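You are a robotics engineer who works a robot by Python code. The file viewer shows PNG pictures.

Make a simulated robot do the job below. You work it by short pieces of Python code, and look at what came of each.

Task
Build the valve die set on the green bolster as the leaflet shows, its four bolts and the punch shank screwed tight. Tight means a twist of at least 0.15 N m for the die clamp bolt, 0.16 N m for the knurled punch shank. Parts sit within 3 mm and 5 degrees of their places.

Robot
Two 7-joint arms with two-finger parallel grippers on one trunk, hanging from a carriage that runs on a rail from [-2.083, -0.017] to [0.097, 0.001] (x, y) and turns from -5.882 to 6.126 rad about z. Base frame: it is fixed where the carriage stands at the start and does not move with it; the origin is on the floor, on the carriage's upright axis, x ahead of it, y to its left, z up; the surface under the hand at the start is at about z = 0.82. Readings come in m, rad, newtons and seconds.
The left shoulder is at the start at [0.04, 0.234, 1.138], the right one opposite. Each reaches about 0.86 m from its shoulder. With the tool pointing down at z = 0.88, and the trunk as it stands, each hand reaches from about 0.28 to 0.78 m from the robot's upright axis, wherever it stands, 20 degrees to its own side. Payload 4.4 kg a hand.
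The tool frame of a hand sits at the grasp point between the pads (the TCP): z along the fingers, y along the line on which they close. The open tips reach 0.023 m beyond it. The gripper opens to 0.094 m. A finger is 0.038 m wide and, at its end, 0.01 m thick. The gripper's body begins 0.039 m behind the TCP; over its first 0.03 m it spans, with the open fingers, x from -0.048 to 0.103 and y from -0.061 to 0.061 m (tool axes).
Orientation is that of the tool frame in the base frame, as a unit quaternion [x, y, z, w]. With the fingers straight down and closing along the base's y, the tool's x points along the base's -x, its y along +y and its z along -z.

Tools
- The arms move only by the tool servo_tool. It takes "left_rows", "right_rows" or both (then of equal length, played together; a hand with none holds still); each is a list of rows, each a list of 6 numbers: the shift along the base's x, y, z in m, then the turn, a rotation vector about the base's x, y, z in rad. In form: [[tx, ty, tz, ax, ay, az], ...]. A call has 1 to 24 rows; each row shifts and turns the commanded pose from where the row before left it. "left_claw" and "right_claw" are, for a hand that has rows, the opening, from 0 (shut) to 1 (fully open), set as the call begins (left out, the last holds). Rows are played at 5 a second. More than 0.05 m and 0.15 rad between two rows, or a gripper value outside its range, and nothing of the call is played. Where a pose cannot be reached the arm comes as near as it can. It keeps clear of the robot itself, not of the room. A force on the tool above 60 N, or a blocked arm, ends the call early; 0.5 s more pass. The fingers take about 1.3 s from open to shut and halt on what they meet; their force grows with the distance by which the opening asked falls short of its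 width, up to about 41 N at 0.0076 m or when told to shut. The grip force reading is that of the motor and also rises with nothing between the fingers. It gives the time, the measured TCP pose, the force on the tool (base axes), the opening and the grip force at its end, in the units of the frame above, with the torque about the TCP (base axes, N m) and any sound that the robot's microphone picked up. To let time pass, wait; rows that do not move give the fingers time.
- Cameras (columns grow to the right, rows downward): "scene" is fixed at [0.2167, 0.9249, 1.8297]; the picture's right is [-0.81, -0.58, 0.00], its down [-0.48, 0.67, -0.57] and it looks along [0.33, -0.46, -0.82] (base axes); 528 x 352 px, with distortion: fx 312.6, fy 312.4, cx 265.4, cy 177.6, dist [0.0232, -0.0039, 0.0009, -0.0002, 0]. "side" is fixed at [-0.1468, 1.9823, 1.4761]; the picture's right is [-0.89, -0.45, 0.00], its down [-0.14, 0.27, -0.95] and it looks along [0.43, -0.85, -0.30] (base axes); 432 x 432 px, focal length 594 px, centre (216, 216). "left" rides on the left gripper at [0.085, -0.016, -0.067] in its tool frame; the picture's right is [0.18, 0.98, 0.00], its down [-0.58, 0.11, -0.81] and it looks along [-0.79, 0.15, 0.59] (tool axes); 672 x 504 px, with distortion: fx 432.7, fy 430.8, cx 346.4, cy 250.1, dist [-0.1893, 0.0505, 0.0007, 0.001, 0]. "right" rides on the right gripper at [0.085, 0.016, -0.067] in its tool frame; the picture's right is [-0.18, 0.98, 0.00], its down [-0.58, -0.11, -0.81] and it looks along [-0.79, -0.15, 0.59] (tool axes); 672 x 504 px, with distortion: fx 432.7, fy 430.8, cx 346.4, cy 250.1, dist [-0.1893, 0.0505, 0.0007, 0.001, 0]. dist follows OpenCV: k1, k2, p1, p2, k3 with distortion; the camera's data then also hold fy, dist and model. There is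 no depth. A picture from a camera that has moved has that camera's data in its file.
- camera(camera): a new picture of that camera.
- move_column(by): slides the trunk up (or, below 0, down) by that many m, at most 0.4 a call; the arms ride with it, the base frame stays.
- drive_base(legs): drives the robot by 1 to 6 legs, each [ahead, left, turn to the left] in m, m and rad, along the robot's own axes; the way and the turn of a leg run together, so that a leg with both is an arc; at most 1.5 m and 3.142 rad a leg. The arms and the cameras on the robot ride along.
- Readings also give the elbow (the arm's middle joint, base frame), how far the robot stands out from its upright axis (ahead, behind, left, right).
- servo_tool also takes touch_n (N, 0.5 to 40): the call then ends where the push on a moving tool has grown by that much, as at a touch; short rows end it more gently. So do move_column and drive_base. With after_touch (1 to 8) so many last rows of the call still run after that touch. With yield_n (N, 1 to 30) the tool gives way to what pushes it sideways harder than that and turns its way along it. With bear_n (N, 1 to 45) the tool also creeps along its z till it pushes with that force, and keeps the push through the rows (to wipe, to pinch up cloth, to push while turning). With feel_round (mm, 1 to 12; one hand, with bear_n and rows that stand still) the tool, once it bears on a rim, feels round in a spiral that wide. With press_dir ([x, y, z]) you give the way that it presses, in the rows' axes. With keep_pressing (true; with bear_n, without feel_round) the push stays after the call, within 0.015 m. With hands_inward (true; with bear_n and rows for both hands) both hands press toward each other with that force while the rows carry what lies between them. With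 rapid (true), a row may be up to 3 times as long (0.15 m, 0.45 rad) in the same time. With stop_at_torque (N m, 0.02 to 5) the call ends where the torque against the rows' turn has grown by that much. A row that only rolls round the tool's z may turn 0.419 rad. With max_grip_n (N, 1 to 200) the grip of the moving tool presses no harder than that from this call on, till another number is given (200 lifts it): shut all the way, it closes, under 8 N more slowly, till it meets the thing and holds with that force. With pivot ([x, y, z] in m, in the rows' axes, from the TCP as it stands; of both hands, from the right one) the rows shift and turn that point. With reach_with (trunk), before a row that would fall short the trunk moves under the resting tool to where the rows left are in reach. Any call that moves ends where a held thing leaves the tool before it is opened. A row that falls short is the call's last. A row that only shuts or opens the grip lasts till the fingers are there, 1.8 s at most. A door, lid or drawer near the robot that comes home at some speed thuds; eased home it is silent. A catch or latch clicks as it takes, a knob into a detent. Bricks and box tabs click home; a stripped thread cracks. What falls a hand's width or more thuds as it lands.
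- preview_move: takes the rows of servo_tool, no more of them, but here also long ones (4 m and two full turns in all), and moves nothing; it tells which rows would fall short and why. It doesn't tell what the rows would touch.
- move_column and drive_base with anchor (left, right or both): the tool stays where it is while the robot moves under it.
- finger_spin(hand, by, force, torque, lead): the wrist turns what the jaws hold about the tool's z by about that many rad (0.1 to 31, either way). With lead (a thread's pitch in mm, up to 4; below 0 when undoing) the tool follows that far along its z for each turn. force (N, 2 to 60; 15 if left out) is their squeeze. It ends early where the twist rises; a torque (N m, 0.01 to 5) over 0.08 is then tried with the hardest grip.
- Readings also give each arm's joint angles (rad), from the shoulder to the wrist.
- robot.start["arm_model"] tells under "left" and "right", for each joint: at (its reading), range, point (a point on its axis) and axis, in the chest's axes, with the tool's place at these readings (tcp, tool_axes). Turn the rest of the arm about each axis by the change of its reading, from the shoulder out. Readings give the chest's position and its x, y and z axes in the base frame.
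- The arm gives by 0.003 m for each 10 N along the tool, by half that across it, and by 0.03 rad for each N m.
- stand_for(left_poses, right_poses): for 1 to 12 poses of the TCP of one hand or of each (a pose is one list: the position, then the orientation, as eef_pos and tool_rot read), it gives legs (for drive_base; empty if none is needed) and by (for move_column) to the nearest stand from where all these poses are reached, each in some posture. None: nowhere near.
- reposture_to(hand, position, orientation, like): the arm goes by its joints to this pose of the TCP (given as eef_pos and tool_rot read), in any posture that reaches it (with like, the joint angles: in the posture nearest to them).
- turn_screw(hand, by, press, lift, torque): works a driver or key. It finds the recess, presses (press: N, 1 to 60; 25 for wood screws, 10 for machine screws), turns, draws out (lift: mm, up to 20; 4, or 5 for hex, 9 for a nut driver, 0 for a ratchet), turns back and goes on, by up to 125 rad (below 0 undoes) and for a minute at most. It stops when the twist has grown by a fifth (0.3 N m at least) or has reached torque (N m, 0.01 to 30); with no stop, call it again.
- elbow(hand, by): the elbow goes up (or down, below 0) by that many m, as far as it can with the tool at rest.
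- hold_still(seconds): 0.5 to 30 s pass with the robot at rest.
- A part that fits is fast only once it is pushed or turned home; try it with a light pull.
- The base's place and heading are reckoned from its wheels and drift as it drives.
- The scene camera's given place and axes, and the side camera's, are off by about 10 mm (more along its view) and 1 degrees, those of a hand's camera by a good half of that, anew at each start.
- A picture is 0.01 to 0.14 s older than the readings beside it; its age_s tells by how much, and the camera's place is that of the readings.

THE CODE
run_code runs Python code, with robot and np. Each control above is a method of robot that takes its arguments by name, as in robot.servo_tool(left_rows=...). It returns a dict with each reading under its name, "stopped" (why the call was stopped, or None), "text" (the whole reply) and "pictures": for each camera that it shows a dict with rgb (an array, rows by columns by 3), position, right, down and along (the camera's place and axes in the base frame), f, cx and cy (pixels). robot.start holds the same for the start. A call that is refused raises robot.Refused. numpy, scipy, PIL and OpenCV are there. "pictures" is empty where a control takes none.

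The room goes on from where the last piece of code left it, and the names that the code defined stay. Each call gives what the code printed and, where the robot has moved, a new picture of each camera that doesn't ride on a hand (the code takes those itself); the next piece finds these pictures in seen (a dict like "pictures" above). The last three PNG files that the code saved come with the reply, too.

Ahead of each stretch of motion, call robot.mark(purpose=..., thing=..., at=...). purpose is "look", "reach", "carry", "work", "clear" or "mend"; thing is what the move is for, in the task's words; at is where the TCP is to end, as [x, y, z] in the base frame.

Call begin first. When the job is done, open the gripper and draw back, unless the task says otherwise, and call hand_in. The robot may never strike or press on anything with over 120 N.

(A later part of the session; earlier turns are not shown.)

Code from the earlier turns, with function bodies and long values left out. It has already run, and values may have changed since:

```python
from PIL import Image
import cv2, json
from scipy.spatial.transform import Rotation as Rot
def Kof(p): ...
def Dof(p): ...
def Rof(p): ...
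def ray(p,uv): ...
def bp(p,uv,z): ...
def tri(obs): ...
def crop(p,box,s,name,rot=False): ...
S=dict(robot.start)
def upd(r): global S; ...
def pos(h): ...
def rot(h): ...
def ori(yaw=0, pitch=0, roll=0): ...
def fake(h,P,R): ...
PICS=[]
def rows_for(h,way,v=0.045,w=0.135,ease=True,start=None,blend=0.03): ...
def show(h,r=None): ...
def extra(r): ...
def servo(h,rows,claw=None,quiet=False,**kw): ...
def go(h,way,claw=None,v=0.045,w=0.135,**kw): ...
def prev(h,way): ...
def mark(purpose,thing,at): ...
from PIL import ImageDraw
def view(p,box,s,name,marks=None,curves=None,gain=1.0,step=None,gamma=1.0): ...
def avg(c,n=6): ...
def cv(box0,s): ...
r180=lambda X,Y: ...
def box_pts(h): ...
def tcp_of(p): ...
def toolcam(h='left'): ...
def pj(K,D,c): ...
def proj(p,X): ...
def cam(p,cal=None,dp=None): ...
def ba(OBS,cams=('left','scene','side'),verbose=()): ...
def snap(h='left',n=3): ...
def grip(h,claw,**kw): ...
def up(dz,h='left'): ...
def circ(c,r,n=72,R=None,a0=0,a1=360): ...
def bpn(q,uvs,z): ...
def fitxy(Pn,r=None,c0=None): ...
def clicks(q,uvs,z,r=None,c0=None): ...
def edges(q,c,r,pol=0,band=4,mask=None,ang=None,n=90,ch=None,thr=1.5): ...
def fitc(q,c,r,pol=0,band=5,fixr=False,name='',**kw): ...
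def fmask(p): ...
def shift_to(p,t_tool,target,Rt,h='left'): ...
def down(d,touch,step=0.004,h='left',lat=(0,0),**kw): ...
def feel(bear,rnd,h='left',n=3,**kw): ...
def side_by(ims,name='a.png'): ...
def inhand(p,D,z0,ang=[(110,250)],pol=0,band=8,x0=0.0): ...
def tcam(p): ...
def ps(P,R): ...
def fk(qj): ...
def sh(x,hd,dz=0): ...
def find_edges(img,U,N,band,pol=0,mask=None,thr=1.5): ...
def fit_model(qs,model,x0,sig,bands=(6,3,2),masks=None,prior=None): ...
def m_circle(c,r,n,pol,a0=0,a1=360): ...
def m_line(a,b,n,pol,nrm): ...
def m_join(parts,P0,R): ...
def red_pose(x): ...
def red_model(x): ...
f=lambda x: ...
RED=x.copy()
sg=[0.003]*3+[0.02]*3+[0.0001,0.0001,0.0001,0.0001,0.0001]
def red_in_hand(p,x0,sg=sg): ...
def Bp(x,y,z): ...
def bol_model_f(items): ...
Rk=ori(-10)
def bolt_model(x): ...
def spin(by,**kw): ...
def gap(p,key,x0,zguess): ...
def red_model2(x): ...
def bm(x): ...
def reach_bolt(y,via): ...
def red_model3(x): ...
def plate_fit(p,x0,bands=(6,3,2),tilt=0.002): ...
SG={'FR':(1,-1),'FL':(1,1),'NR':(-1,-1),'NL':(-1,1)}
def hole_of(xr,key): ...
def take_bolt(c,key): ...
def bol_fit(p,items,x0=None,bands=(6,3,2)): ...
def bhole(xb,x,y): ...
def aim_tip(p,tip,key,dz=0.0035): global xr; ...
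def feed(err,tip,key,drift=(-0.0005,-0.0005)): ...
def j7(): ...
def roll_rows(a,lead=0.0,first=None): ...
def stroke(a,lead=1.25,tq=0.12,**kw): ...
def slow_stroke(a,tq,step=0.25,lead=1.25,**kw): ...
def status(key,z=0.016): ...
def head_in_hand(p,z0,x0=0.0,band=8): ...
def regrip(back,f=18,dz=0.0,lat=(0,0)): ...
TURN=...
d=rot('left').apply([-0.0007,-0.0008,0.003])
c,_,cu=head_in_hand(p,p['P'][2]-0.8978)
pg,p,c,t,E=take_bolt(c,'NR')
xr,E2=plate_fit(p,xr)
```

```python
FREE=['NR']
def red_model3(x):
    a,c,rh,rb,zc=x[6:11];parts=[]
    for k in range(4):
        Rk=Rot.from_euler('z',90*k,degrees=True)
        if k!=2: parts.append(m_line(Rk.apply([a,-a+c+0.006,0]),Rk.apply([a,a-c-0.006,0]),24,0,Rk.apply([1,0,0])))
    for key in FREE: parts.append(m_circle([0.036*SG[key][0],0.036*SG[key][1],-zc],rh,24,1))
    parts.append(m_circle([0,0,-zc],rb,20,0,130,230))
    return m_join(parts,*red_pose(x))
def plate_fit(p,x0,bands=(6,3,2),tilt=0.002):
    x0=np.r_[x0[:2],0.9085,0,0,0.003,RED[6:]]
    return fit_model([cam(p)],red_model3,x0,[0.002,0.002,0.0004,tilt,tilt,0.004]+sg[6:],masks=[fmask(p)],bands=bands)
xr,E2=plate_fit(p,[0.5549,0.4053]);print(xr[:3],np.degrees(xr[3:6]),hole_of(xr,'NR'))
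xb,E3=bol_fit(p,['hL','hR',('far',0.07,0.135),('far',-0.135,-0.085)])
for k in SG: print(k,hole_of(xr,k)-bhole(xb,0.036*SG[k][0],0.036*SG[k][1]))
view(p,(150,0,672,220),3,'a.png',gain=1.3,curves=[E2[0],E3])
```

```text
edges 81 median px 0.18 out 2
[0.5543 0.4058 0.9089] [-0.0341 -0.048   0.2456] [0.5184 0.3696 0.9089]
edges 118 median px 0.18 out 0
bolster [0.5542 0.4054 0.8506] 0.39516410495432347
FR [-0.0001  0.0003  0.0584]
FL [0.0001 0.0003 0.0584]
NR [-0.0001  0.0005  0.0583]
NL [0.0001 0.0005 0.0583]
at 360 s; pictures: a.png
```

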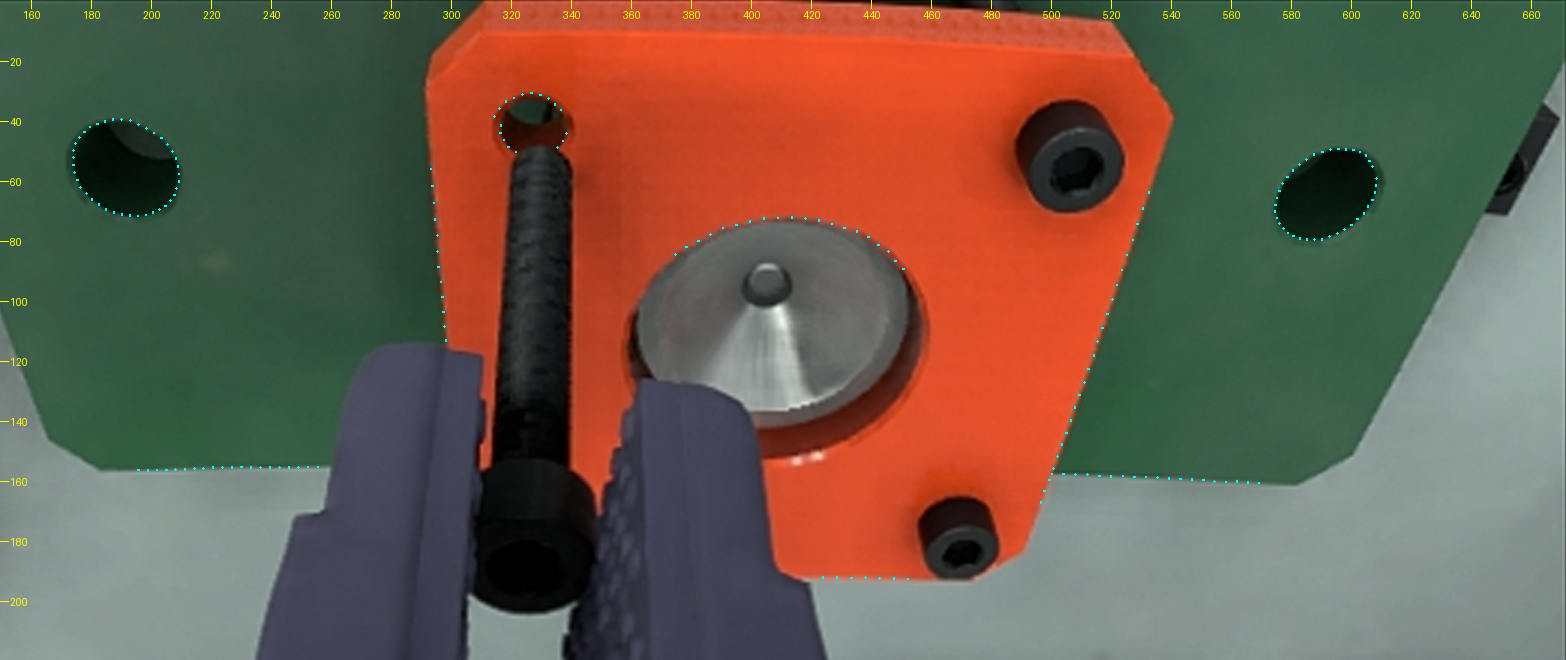

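```python
tip=np.array([t[0],t[1],t[2]+0.001])
p,err,E2=aim_tip(p,tip,'NR')
assert np.linalg.norm(err[:2])<0.002
im1=view(p,(280,0,390,110),5,None,gain=1.3,curves=[E2])
p=feed(err,tip,'NR',drift=(0,-0.0003))
c,c2,cu=head_in_hand(p,0.0166)
side_by([im1,view(p,(230,20,420,240),3,None,gain=1.5,curves=cu)])
```

```text
left t 360.3 pos [0.5181 0.3695 1.0004] yaw/-pitch/roll [-10.1   -0.08   0.35] F [-0.5, -0.6, -0.3] T [0.0, -0.03, 0.04] w 0.0115 g 41.2 | stop: None
pic 81 tcp [0.5184 0.3689 1.0008]
edges 83 median px 0.08 out 2
err [ 0.001   0.0012 -0.0052]
   > stopped in row 19 (left hand): the force on the tool changed by as much as was asked; the commanded pose now lies on the row's line, as far along as the tool got
left t 364.7 pos [0.5191 0.3684 0.9381] yaw/-pitch/roll [-10.1   -0.08   0.35] F [0.1, 0.4, -0.2] T [0.0, 0.04, -0.02] w 0.0114 g 41.2 | stop: stopped in row 19 (left hand): the force on the tool changed by as much as was asked; the commanded pose now lies on the row's line, as far along as the tool got
pic 82 tcp [0.5192 0.3684 0.9378]
tip [0.5192 0.3683 0.8501]
head far [0.0012 0.     0.0166] D 13.00 mm err 0.02 n 22
at 365 s; pictures: scene, side, a.png
```

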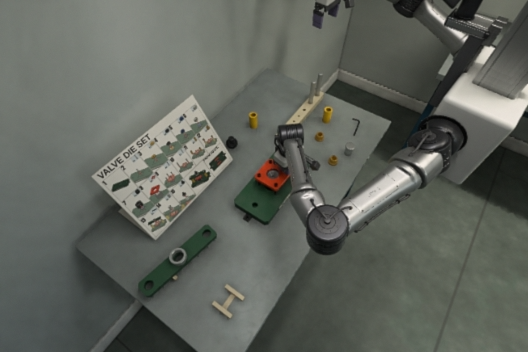

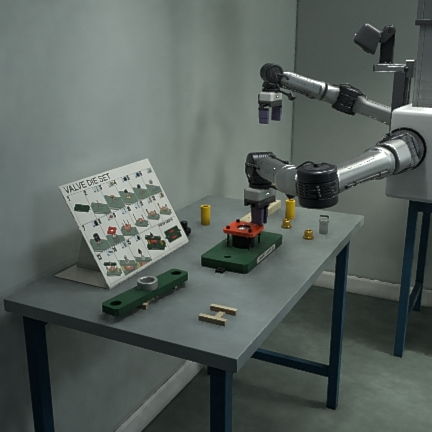

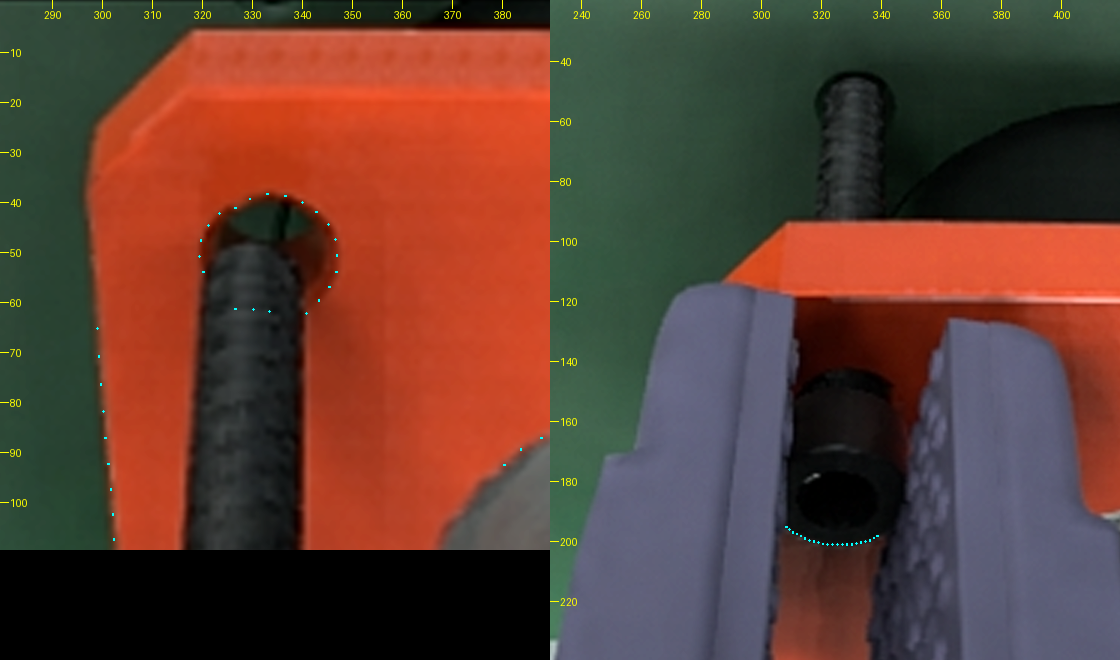

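```python
def stroke_e(a,e0,lead=1.25,tq=0.12,step=0.41):
    n=int(np.ceil(a/step));rows=[];e=np.array(e0,float)
    for i in range(n):
        e1=Rot.from_euler('z',-a/n).apply(e);d=e-e1;e=e1
        rows.append([d[0],d[1],-lead*1e-3*a/n/(2*np.pi),0,0,-a/n])
    r=servo('left',rows,stop_at_torque=tq);print('   j7',j7());return r,e
servo('left',[[0,0,-0.0005,0,0,0]],max_grip_n=18)
TURN=j7()+2.7
e0=p['R'].apply([0.0011,0,0])*[1,1,0]
r,e=stroke_e(TURN,e0)
p,cu,ht=status('NR')
if not r['stopped']:
    regrip(5.4,dz=0.0006,lat=e[:2])
    r=stroke(5.4);TURN+=5.4
    p,cu,ht=status('NR')
view(p,(0,0,672,240),2.3,'a.png',gain=1.5,curves=cu)
```

```text
left t 365.2 pos [0.5192 0.3684 0.9381] yaw/-pitch/roll [-10.1    0.02   0.23] F [-1.8, -1.3, 0.7] T [-0.01, -0.01, 0.01] w 0.0118 g 17.7 | stop: None
left t 367.5 pos [0.5166 0.3686 0.9363] yaw/-pitch/roll [158.32  -0.07   0.25] F [-2.8, -1.4, 2.7] T [0.02, 0.02, 0.03] w 0.0118 g 18.5 | stop: None
   j7 -2.698
pic 83 tcp [0.5174 0.3687 0.9361]
head far [ 0.0016 -0.0001  0.016 ] D 13.00 mm err 0.01 n 23
edges 52 median px 0.15 out 1
[0.5558 0.4046 0.9088] [-1.0797  0.0069  0.0396] hole in tool [ 0.0023 -0.0009  0.0266] gap mm 3.6 turn 3.3
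left t 376.2 pos [0.5176 0.3681 0.9364] yaw/-pitch/roll [157.99  -0.04  -0.22] F [-0.6, -1.0, 1.8] T [0.02, 0.02, 0.01] w 0.0119 g 15.3 | stop: None
   j7 -2.702
pic 84 tcp [0.5183 0.3684 0.9364]
head far [0.0004 0.     0.016 ] D 13.00 mm err 0.01 n 23
edges 48 median px 0.08 out 0
[0.5549 0.4053 0.9089] [0.1906 0.066  0.0562] hole in tool [ 0.0003 -0.0009  0.0276] gap mm 4.0 turn 8.7
at 376 s; pictures: scene, side, a.png
```

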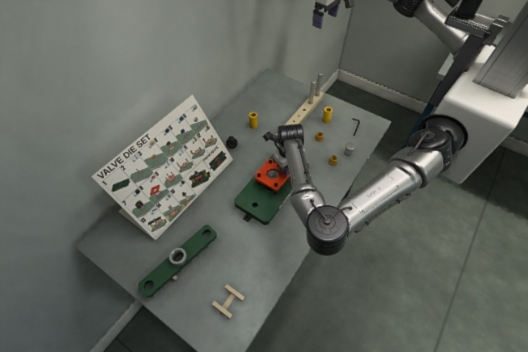

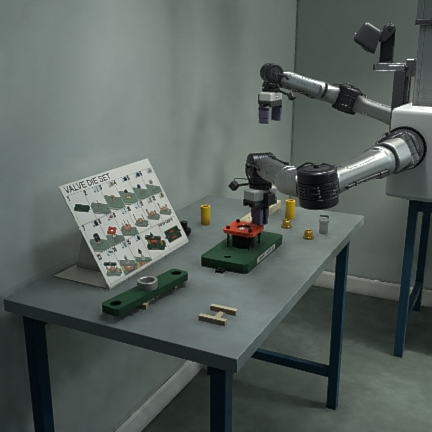

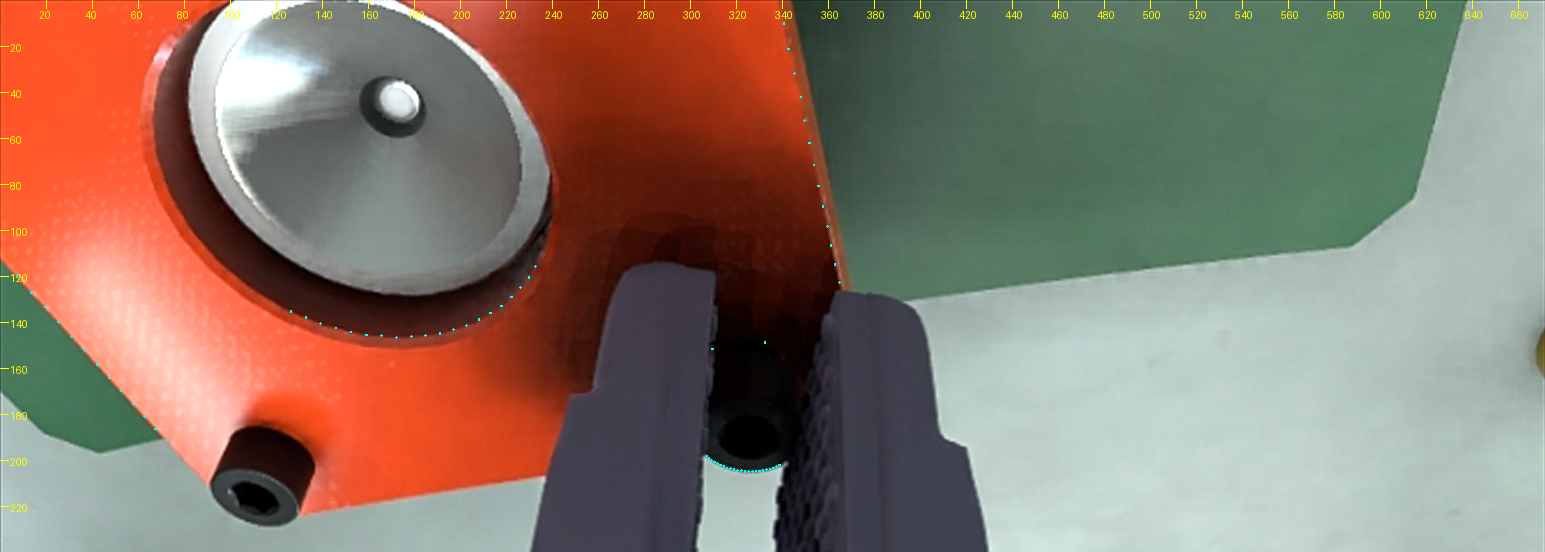

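```python
for i in range(2):
    regrip(5.4,dz=0.0004)
    r=stroke(5.4,tq=0.1);TURN+=5.4
    p,cu,ht=status('NR')
    if r['stopped']: break
view(p,(0,0,672,240),2.3,'a.png',gain=1.5,curves=cu)
```

```text
left t 384.7 pos [0.5185 0.3683 0.934 ] yaw/-pitch/roll [158.1   -0.13  -0.09] F [-2.9, -2.2, 2.6] T [0.0, 0.04, 0.03] w 0.0119 g 15.6 | stop: None
   j7 -2.702
pic 85 tcp [0.5187 0.3688 0.9345]
head far [ 0.0001 -0.      0.016 ] D 13.00 mm err 0.00 n 23
edges 49 median px 0.04 out 1
[0.5557 0.4054 0.9092] [-0.6201 -0.0333  0.0467] hole in tool [ 0.0008 -0.0009  0.0249] gap mm 1.9 turn 14.1
left t 393.9 pos [0.5188 0.3687 0.9327] yaw/-pitch/roll [158.21  -0.34   0.06] F [-2.4, 1.9, -0.3] T [0.02, 0.03, -0.01] w 0.0118 g 15.8 | stop: None
   j7 -2.702
pic 86 tcp [0.5188 0.3685 0.933 ]
head far [-0.0007  0.0001  0.016 ] D 13.00 mm err 0.01 n 23
edges 51 median px 0.12 out 1
[0.5556 0.4053 0.9092] [-0.4499  0.0434  0.0318] hole in tool [ 0.0006 -0.001   0.0235] gap mm 1.1 turn 19.5
at 394 s; pictures: scene, side, a.png
```

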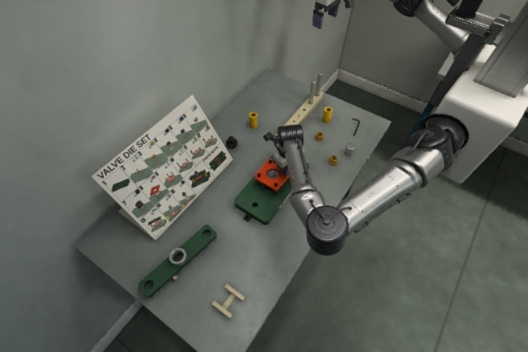

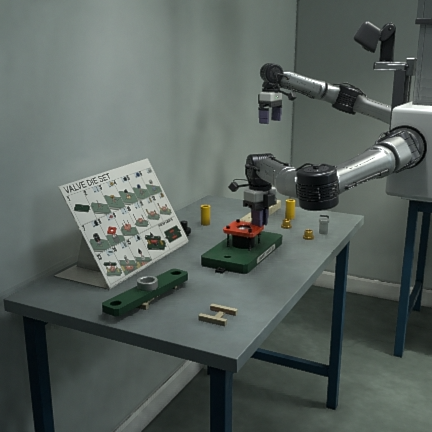

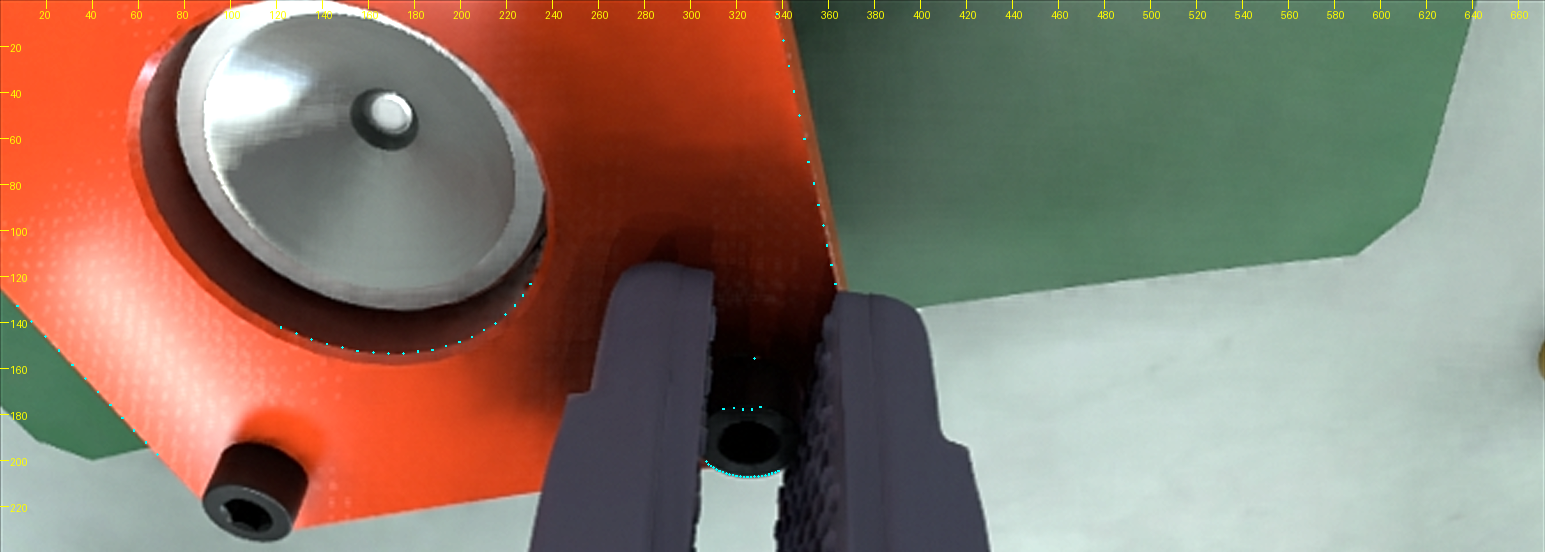

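```python
for i in range(2):
    regrip(5.4,f=12,dz=0.0014 if i==0 else 0.0002,lat=(-0.0002,0.0001) if i==0 else (0,0))
    r,a=slow_stroke(5.4,0.06,step=0.23);TURN+=a
    if r['stopped']: break
p,cu,ht=status('NR')
view(p,(0,0,672,280),2.3,'a.png',gain=1.5,curves=cu)
```

```text
left t 404.6 pos [0.5188 0.3686 0.9341] yaw/-pitch/roll [158.44  -0.29   0.29] F [-2.7, -0.8, -0.7] T [0.02, 0.02, -0.01] w 0.0122 g 7.1 | stop: None
   turned 5.406000000000001 j7 -2.702
   > stopped in row 5 (left hand): the torque grew by the amount asked; the commanded pose is now the measured one
left t 411.4 pos [0.5188 0.3692 0.9346] yaw/-pitch/roll [59.43 -0.26 -0.01] F [-0.3, 0.1, 0.0] T [-0.02, -0.02, -0.03] w 0.0109 g 11.2 | stop: stopped in row 5 (left hand): the torque grew by the amount asked; the commanded pose is now the measured one
   turned 0.8450000000000002 j7 1.859
pic 87 tcp [0.5189 0.3685 0.9348]
head far [ 0.0028 -0.0003  0.016 ] D 13.00 mm err 0.07 n 21
edges 65 median px 0.16 out 10
[0.5552 0.4049 0.9091] [ 0.0996  0.0019 -0.01  ] hole in tool [-0.0004 -0.0001  0.0258] gap mm -0.8 turn 25.8
at 411 s; pictures: scene, side, a.png
```

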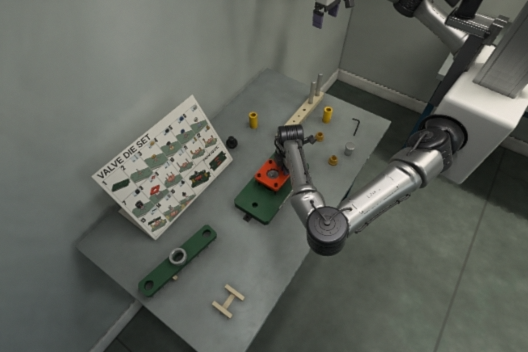

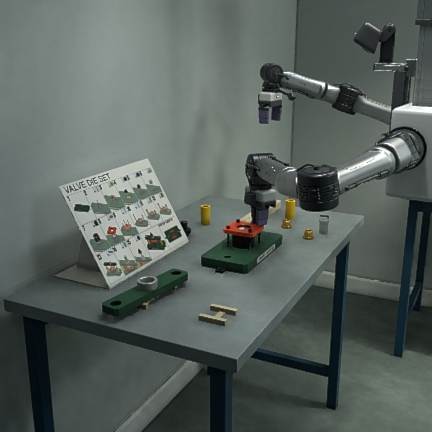

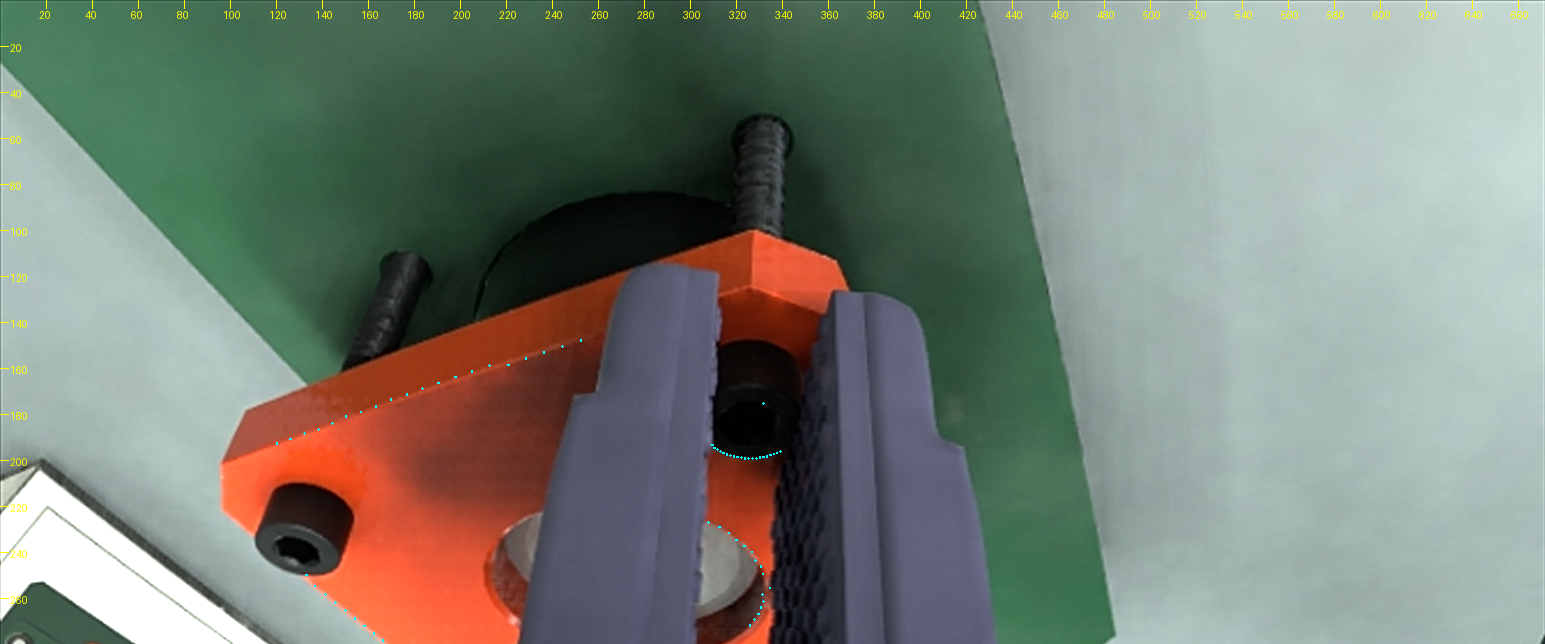

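```python
mark('work','die clamp bolt',pos('left'))
servo('left',[[0]*6],claw=0,max_grip_n=200)
r,a=slow_stroke(1.2,0.26,step=0.06)
print(r['text'])
p=snap();view(p,(230,100,420,240),5,'a.png',gain=2.5)
```

```text
left t 411.9 pos [0.5188 0.3692 0.9346] yaw/-pitch/roll [59.43 -0.26 -0.01] F [0.7, 0.0, -0.4] T [0.04, -0.01, 0.04] w 0.0107 g 41.2 | stop: None
   > stopped in row 6 (left hand): the torque grew by the amount asked; the commanded pose is now the measured one
left t 414.7 pos [0.5189 0.3693 0.9346] yaw/-pitch/roll [41.33  0.04 -0.11] F [2.0, -2.8, 0.2] T [-0.04, -0.01, -0.01] w 0.0107 g 41.1 | stop: stopped in row 6 (left hand): the torque grew by the amount asked; the commanded pose is now the measured one
   turned 0.32000000000000006 j7 1.539
clock: 414.7
left_eef_pos: [0.5189, 0.3693, 0.9346]
left_tool_rot: [-0.353, 0.936, -0.001, 0.0]
left_contact_force: [2.0, -2.8, 0.2]
left_wrist_torque: [-0.04, -0.01, -0.01]
left_grip_width: 0.0107
left_grasp_force: 41.1
left_joint angles: [1.002, 1.388, -1.086, 2.143, 1.447, -1.56, 1.539]
left_elbow: [0.2736, 0.586, 1.1047]
right_eef_pos: [0.7089, -0.1734, 1.1667]
right_tool_rot: [0.043, 0.999, -0.001, 0.0]
right_contact_force: [-0.6, 0.0, -0.5]
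right_wrist_torque: [-0.01, 0.04, 0.03]
right_grip_width: 0.0939
right_grasp_force: 0.0
right_joint angles: [1.777, 0.326, -1.368, 1.121, -1.506, 1.895, -2.318]
right_elbow: [0.4612, -0.3569, 1.2238]
left joints allow a turn about the tool's z of: [4.538, -1.396]
trunk travel left (down, up): [-0.28, 0.49]
robot x, y, heading: [0.0926, 0.0, -0.082]
stands out: [0.682, 0.094, 0.672, 0.404]
chest position: [0.094, 0.0013, 1.1418]
chest axes: [[0.9964, -0.085, 0.0002], [0.085, 0.9964, -0.0003], [-0.0002, 0.0003, 1.0]]
stopped in row 6 (left hand): the torque grew by the amount asked; the commanded pose is now the measured one
pic 88 tcp [0.5189 0.3694 0.9346]
at 415 s; pictures: scene, side, a.png
```

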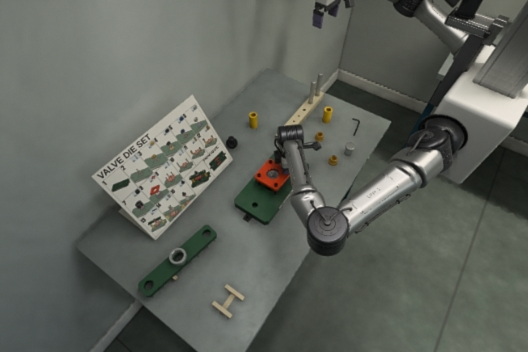

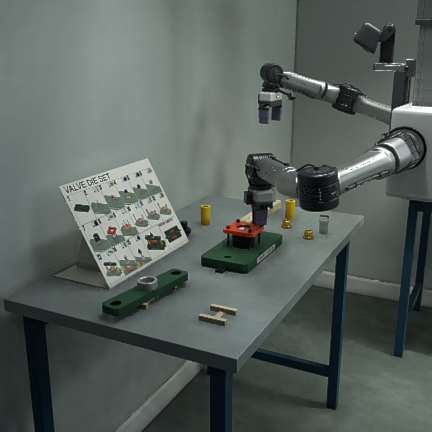

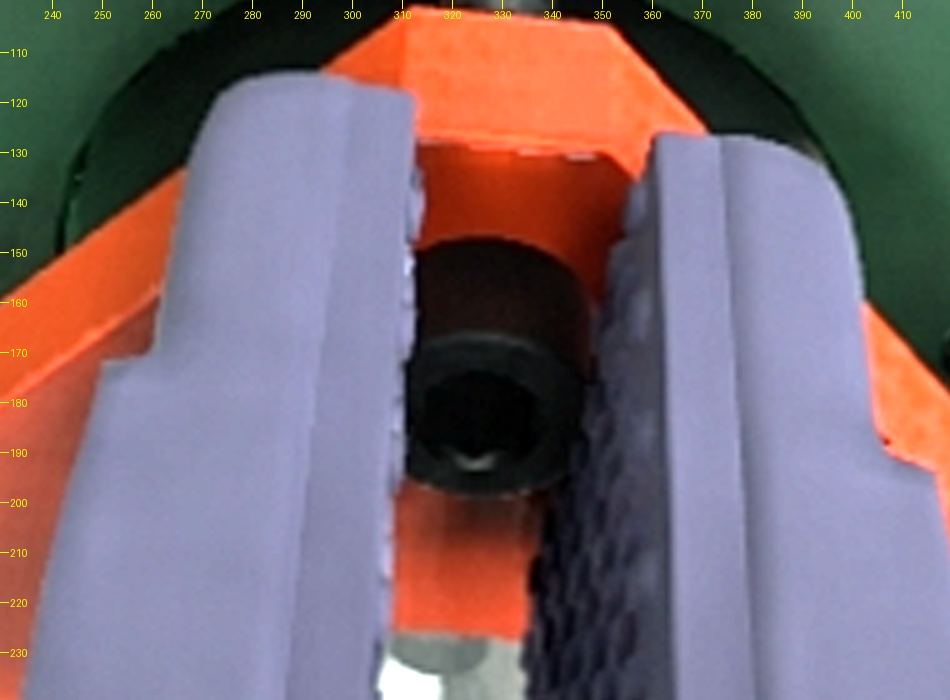

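```python
BC=np.array([0.5541,0.4050])
def to_bolt(key,yaw):
    H=Bp(0.036*SG[key][0],0.036*SG[key][1],0.9332);Rt=ori(yaw)
    mark('reach','die clamp bolt',H)
    servo('left',[[0]*6],claw=0.26,quiet=True)
    P0=pos('left')
    go('left',[(P0+[0,0,0.016],None),(H+[0,0,0.016],Rt),(H+[0,0,0.0015],Rt)],v=0.016)
    p=snap();c,_,cu=head_in_hand(p,p['P'][2]-0.916,band=10)
    return p,c,cu
def tighten(c,tq=0.26):
    d=rot('left').apply([c[0],c[1],c[2]-0.0172])
    mark('work','die clamp bolt',pos('left')+d)
    servo('left',[[*d,0,0,0],[0]*6,[0]*6,[0]*6],claw=0,max_grip_n=200)
    return slow_stroke(1.44,tq,step=0.06)
p,c,cu=to_bolt('FL',35)
view(p,(230,100,420,240),5,'a.png',gain=2,curves=cu)
```

```text
left t 417.9 pos [0.588  0.4413 0.9365] yaw/-pitch/roll [35.02 -0.4  -0.25] F [-0.7, 0.0, 0.1] T [0.02, 0.0, 0.01] w 0.0248 g 0.0 | stop: None
pic 89 tcp [0.5885 0.4409 0.9366]
head far [-0.0004 -0.0009  0.0206] D 13.00 mm err 0.08 n 23
at 418 s; pictures: scene, side, a.png
```

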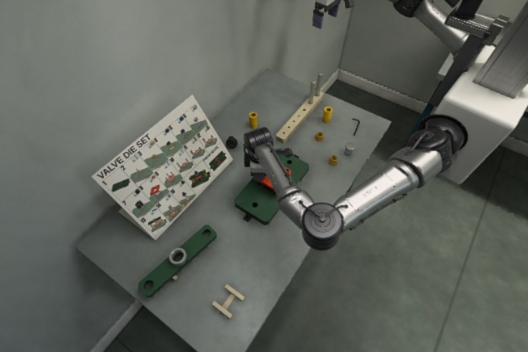

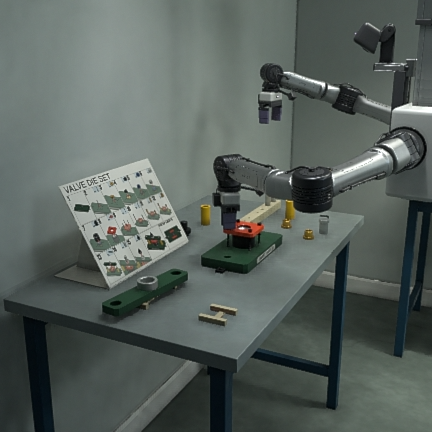

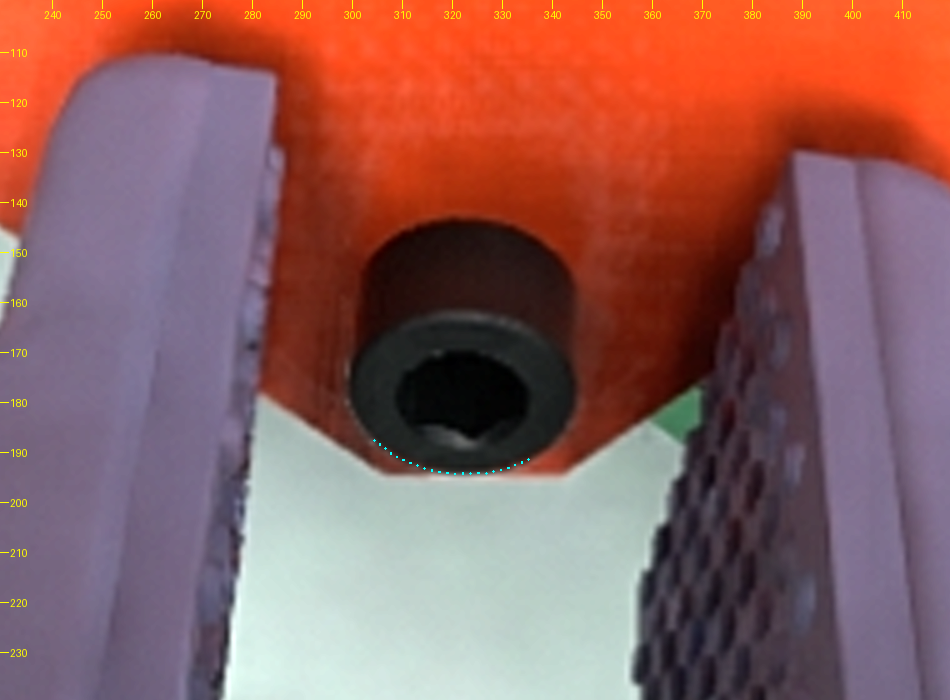

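```python
def tighten(c,tq=0.26):
    d=rot('left').apply([c[0],c[1],c[2]-0.0175])
    mark('work','die clamp bolt',pos('left')+d)
    if abs(d[2])>0.0012:
        servo('left',[[*d,0,0,0]],quiet=True);servo('left',[[0]*6],claw=0,max_grip_n=200)
    else: servo('left',[[*d,0,0,0],[0]*6,[0]*6,[0]*6],claw=0,max_grip_n=200)
    assert abs(S['left_contact_force'][2])<4
    return slow_stroke(1.44,tq,step=0.06)
r,a=tighten(c)
def to_bolt(key,yaw):
    H=Bp(0.036*SG[key][0],0.036*SG[key][1],0.9332);Rt=ori(yaw)
    mark('reach','die clamp bolt',H)
    servo('left',[[0]*6],claw=0.26,quiet=True)
    P0=pos('left')
    go('left',[(P0+[0,0,0.016],None),(H+[0,0,0.016],Rt),(H+[0,0,0.0005],Rt)],v=0.018)
    p=snap();c,_,cu=head_in_hand(p,p['P'][2]-0.916,band=10)
    return p,c,cu
if r['stopped']:
    p,c,cu=to_bolt('FR',22)
    view(p,(230,100,420,240),5,'a.png',gain=2,curves=cu)
```

```text
left t 419.2 pos [0.5896 0.4402 0.9333] yaw/-pitch/roll [35.02 -0.4  -0.25] F [0.5, 0.0, 0.3] T [-0.02, -0.01, 0.02] w 0.0115 g 40.5 | stop: None
left t 426.8 pos [0.5902 0.4403 0.9335] yaw/-pitch/roll [-47.39  -0.09  -0.21] F [-1.7, -2.0, -0.3] T [-0.03, 0.01, 0.09] w 0.0116 g 40.2 | stop: None
   turned 1.442 j7 -0.302
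at 427 s; pictures: scene, side
```

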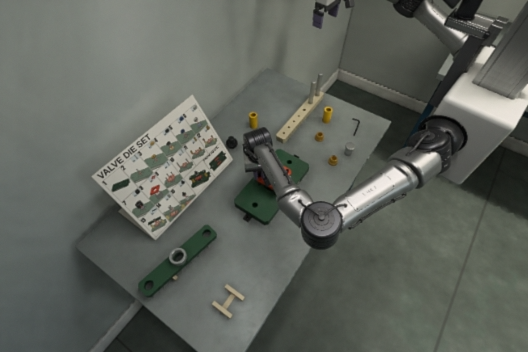

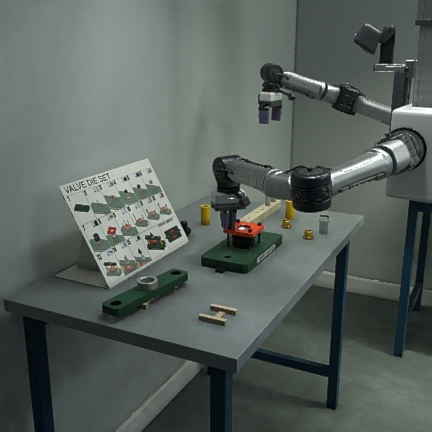

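```python
p0=PICS[89];p=snap()
def top_view(p,c,half=0.009,n=360):
    g=np.linspace(-half,half,n);Xg,Yg=np.meshgrid(g,g)
    pts=np.c_[c[0]+Xg.ravel(),c[1]-Yg.ravel(),np.full(n*n,c[2])]
    U=proj(cam(p),pts).astype(np.float32).reshape(n,n,2)
    a=cv2.remap(p['rgb'],U[...,0],U[...,1],cv2.INTER_CUBIC).astype(float)
    return Image.fromarray(np.clip(255*(a/110)**0.8,0,255).astype(np.uint8))
Hh=Bp(0.036,0.036,0.9163)
side_by([top_view(PICS[76],Hh),top_view(p0,Hh),top_view(p,Hh)],'a.png')
x_,E2=plate_fit(p,xr,tilt=0.03);print(x_[:3],np.degrees(x_[3:6]))
view(p,(0,0,672,280),2.3,'b.png',gain=1.5,curves=E2)
```

```text
pic 90 tcp [0.5899 0.4399 0.9333]
edges 71 median px 0.18 out 1
[0.5538 0.4056 0.9084] [-0.5832 -1.0207  1.4049]
at 427 s; pictures: a.png, b.png
```

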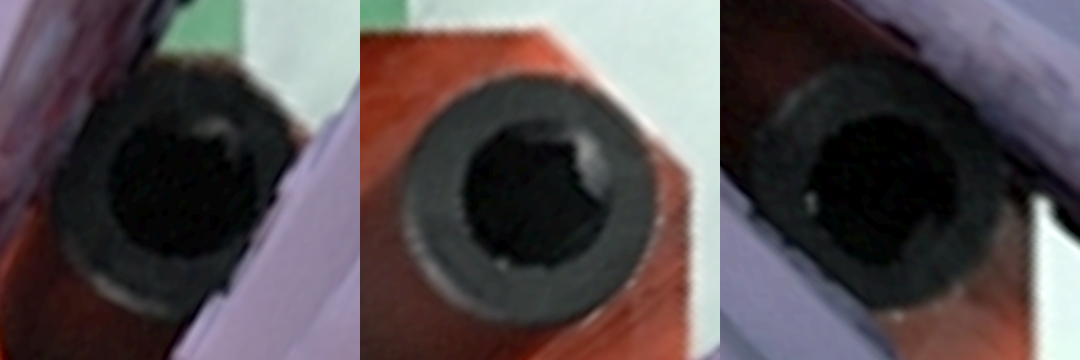

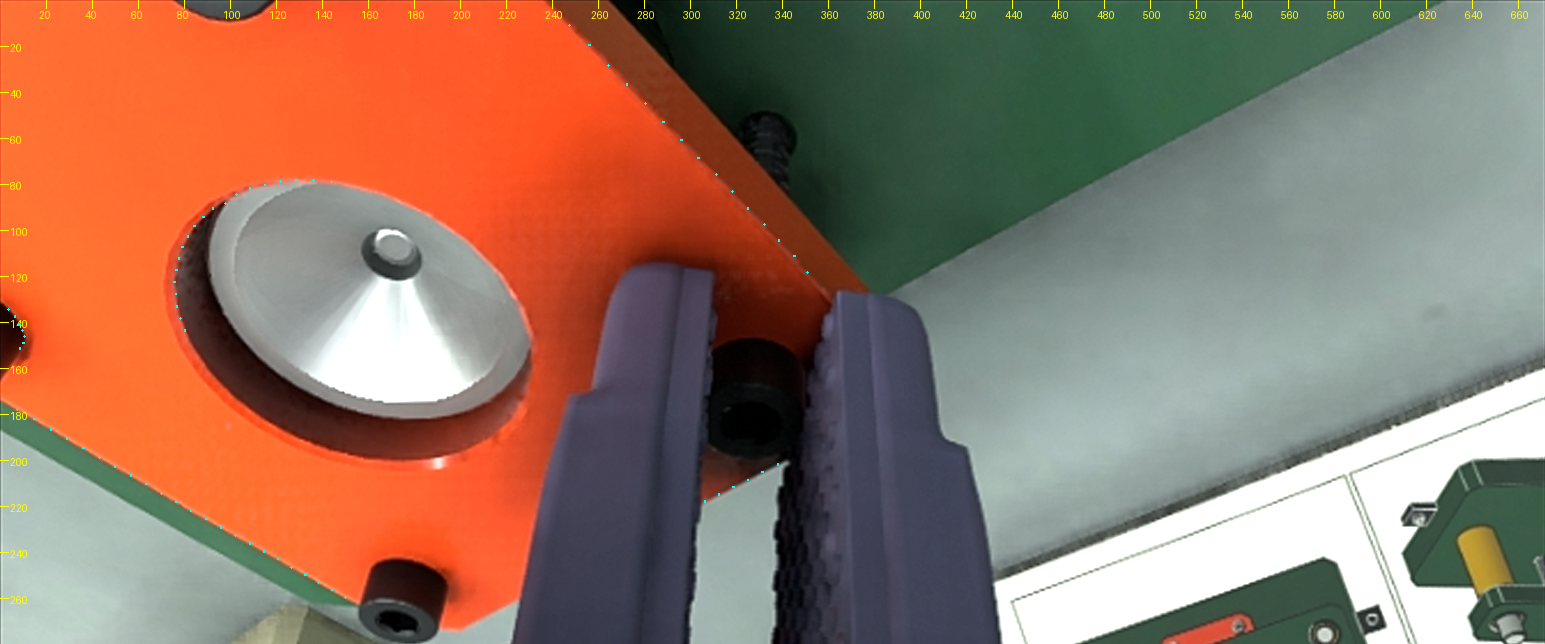

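```python
print(S['left_wrist_torque'])
r=servo('left',[[0,0,0,0,0,-0.05]]*4+[[0]*6]*3,stop_at_torque=0.2);print(j7())
print(r['text'][-300:])
p1=snap(n=12)
side_by([top_view(p0,Hh),top_view(p,Hh),top_view(p1,Hh)],'a.png')
```

```text
[-0.03, 0.01, 0.09]
left t 428.2 pos [0.5896 0.4402 0.9332] yaw/-pitch/roll [-58.92  -0.37  -0.19] F [0.2, -1.5, -0.4] T [-0.01, -0.03, 0.07] w 0.0117 g 41.2 | stop: None
-0.504
urn about the tool's z of: [2.443, -3.491]
trunk travel left (down, up): [-0.28, 0.49]
robot x, y, heading: [0.0926, 0.0, -0.082]
stands out: [0.682, 0.094, 0.662, 0.403]
chest position: [0.0935, 0.0005, 1.1395]
chest axes: [[0.9964, -0.085, 0.0002], [0.085, 0.9964, -0.0002], [-0.0001, 0.0002, 1.0]]
pic 91 tcp [0.5905 0.4402 0.9332]
at 428 s; pictures: scene, side, a.png
```

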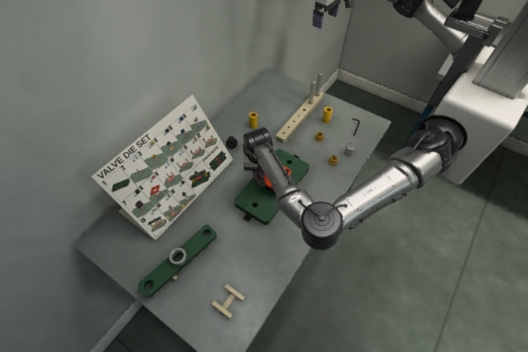

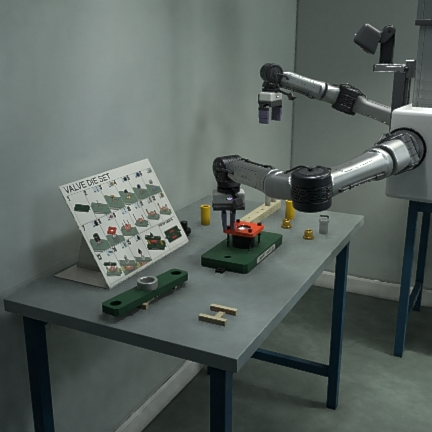

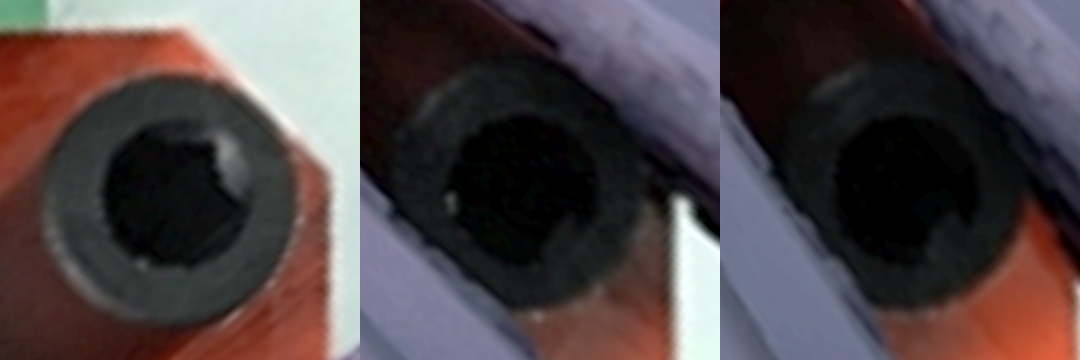

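```python
def head_c(p,key):
    q=cam(p);h=Bp(0.036*SG[key][0],0.036*SG[key][1],0.9160)
    az=np.degrees(np.arctan2(*(h-q['position'])[[1,0]]))
    import io,contextlib
    with contextlib.redirect_stdout(io.StringIO()):
        c,rr,E=fitc(q,h,0.0065,pol=1,band=6,ang=[(az-45,az+45)],fixr=True,ch=[1,0,0])
    return c+[0,0,0.0004]
def top_view(p,c,half=0.007,n=480,lo=0,hi=55):
    g=np.linspace(-half,half,n);Xg,Yg=np.meshgrid(g,g)
    pts=np.c_[c[0]+Xg.ravel(),c[1]-Yg.ravel(),np.full(n*n,c[2])]
    U=proj(cam(p),pts).astype(np.float32).reshape(n,n,2)
    a=cv2.remap(p['rgb'].astype(np.float32).mean(2),U[...,0],U[...,1],cv2.INTER_CUBIC)
    im=Image.fromarray(np.clip(255*(np.clip(a-lo,0,None)/(hi-lo))**0.7,0,255).astype(np.uint8)).convert('RGB');d=ImageDraw.Draw(im)
    for k in range(0,360,30):
        u=np.array([np.cos(np.radians(k)),-np.sin(np.radians(k))]);d.line([tuple(n/2+u*n*0.36),tuple(n/2+u*n*0.40)],fill=(255,255,0));d.text(tuple(n/2+u*n*0.44-8),str(k),fill=(255,255,0))
    return im
side_by([top_view(pp,head_c(pp,'FL')) for pp in(p0,p,p1)],'a.png')
```

```text
at 428 s; pictures: a.png
```

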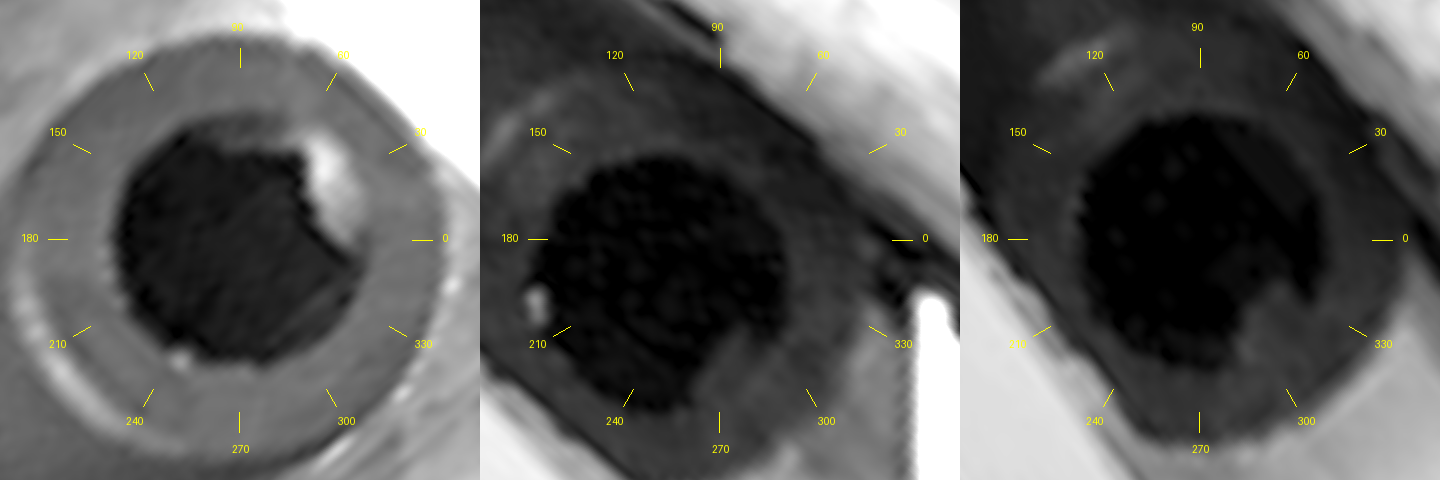

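```python
r=servo('left',[[0,0,0,0,0,-0.04]]*6,stop_at_torque=0.18);print(j7())
p2=snap(n=12)
side_by([top_view(pp,head_c(pp,'FL')) for pp in(p1,p2)],'a.png')
```

```text
left t 430.5 pos [0.5894 0.4403 0.9331] yaw/-pitch/roll [-72.43  -0.18   0.14] F [-1.0, 1.4, -0.1] T [-0.02, 0.06, 0.09] w 0.0112 g 40.6 | stop: None
-0.738
pic 92 tcp [0.5896 0.4402 0.9333]
at 431 s; pictures: scene, side, a.png
```

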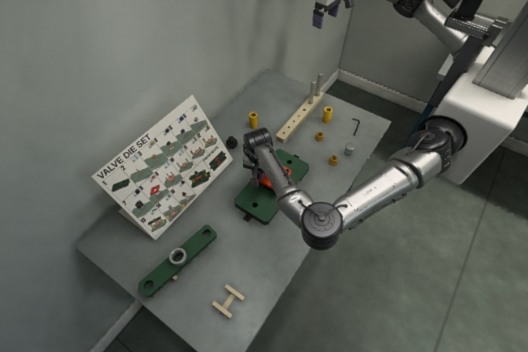

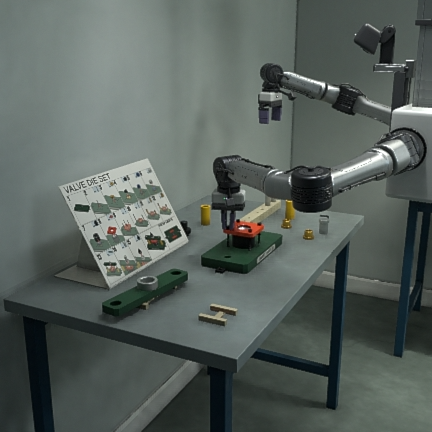

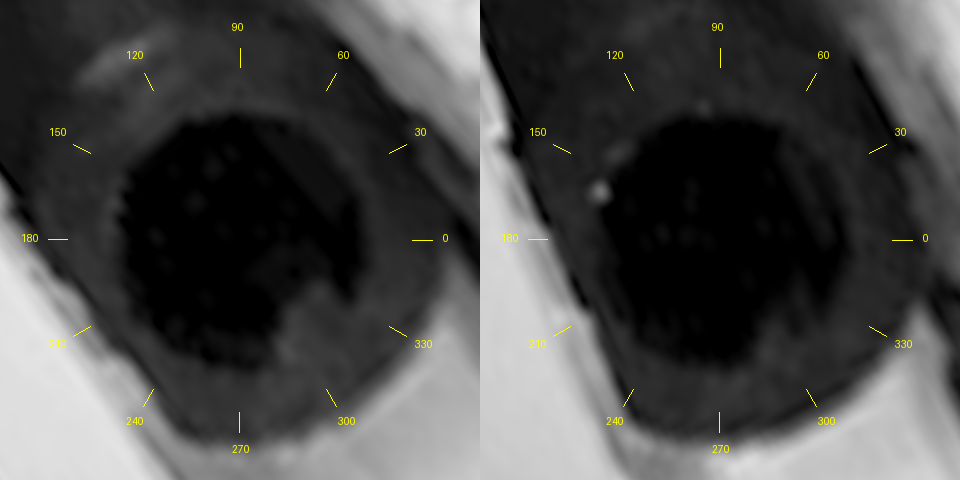

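```python
r=upd(robot.finger_spin(hand='left',by=1.0,force=41,torque=0.2,lead=0.1));print(r['text'])
p3=snap(n=12)
side_by([top_view(pp,head_c(pp,'FL')) for pp in(p2,p3)],'a.png')
```

```text
clock: 438.0
left_eef_pos: [0.5887, 0.4415, 0.9338]
left_tool_rot: [0.907, 0.421, -0.002, 0.002]
left_contact_force: [0.1, -0.5, 0.6]
left_mean force: [-0.08, 0.28, -0.22]
left_wrist_torque: [-0.04, -0.01, -0.03]
left_grip_width: 0.0195
left_grasp_force: 0.1
left_joint angles: [0.843, 1.292, -0.827, 1.796, 1.403, -1.644, -1.761]
left_elbow: [0.2896, 0.5726, 1.0729]
right_eef_pos: [0.7087, -0.173, 1.1665]
right_tool_rot: [0.043, 0.999, -0.001, 0.0]
right_contact_force: [0.5, 0.5, -0.4]
right_mean force: [0.1, -0.06, 0.08]
right_wrist_torque: [-0.02, 0.0, 0.02]
right_grip_width: 0.0939
right_grasp_force: 0.2
right_joint angles: [1.775, 0.328, -1.368, 1.122, -1.508, 1.894, -2.318]
right_elbow: [0.4606, -0.3572, 1.2237]
trunk travel left (down, up): [-0.28, 0.49]
robot x, y, heading: [0.0926, 0.0, -0.082]
stands out: [0.682, 0.094, 0.662, 0.404]
chest position: [0.0934, 0.0006, 1.1444]
chest axes: [[0.9964, -0.0849, 0.0], [0.0849, 0.9964, 0.0], [0.0, 0.0, 1.0]]
fingers rolled: 0.995
strokes: 1
pic 93 tcp [0.5893 0.4418 0.9334]
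at 438 s; pictures: scene, side, a.png
```

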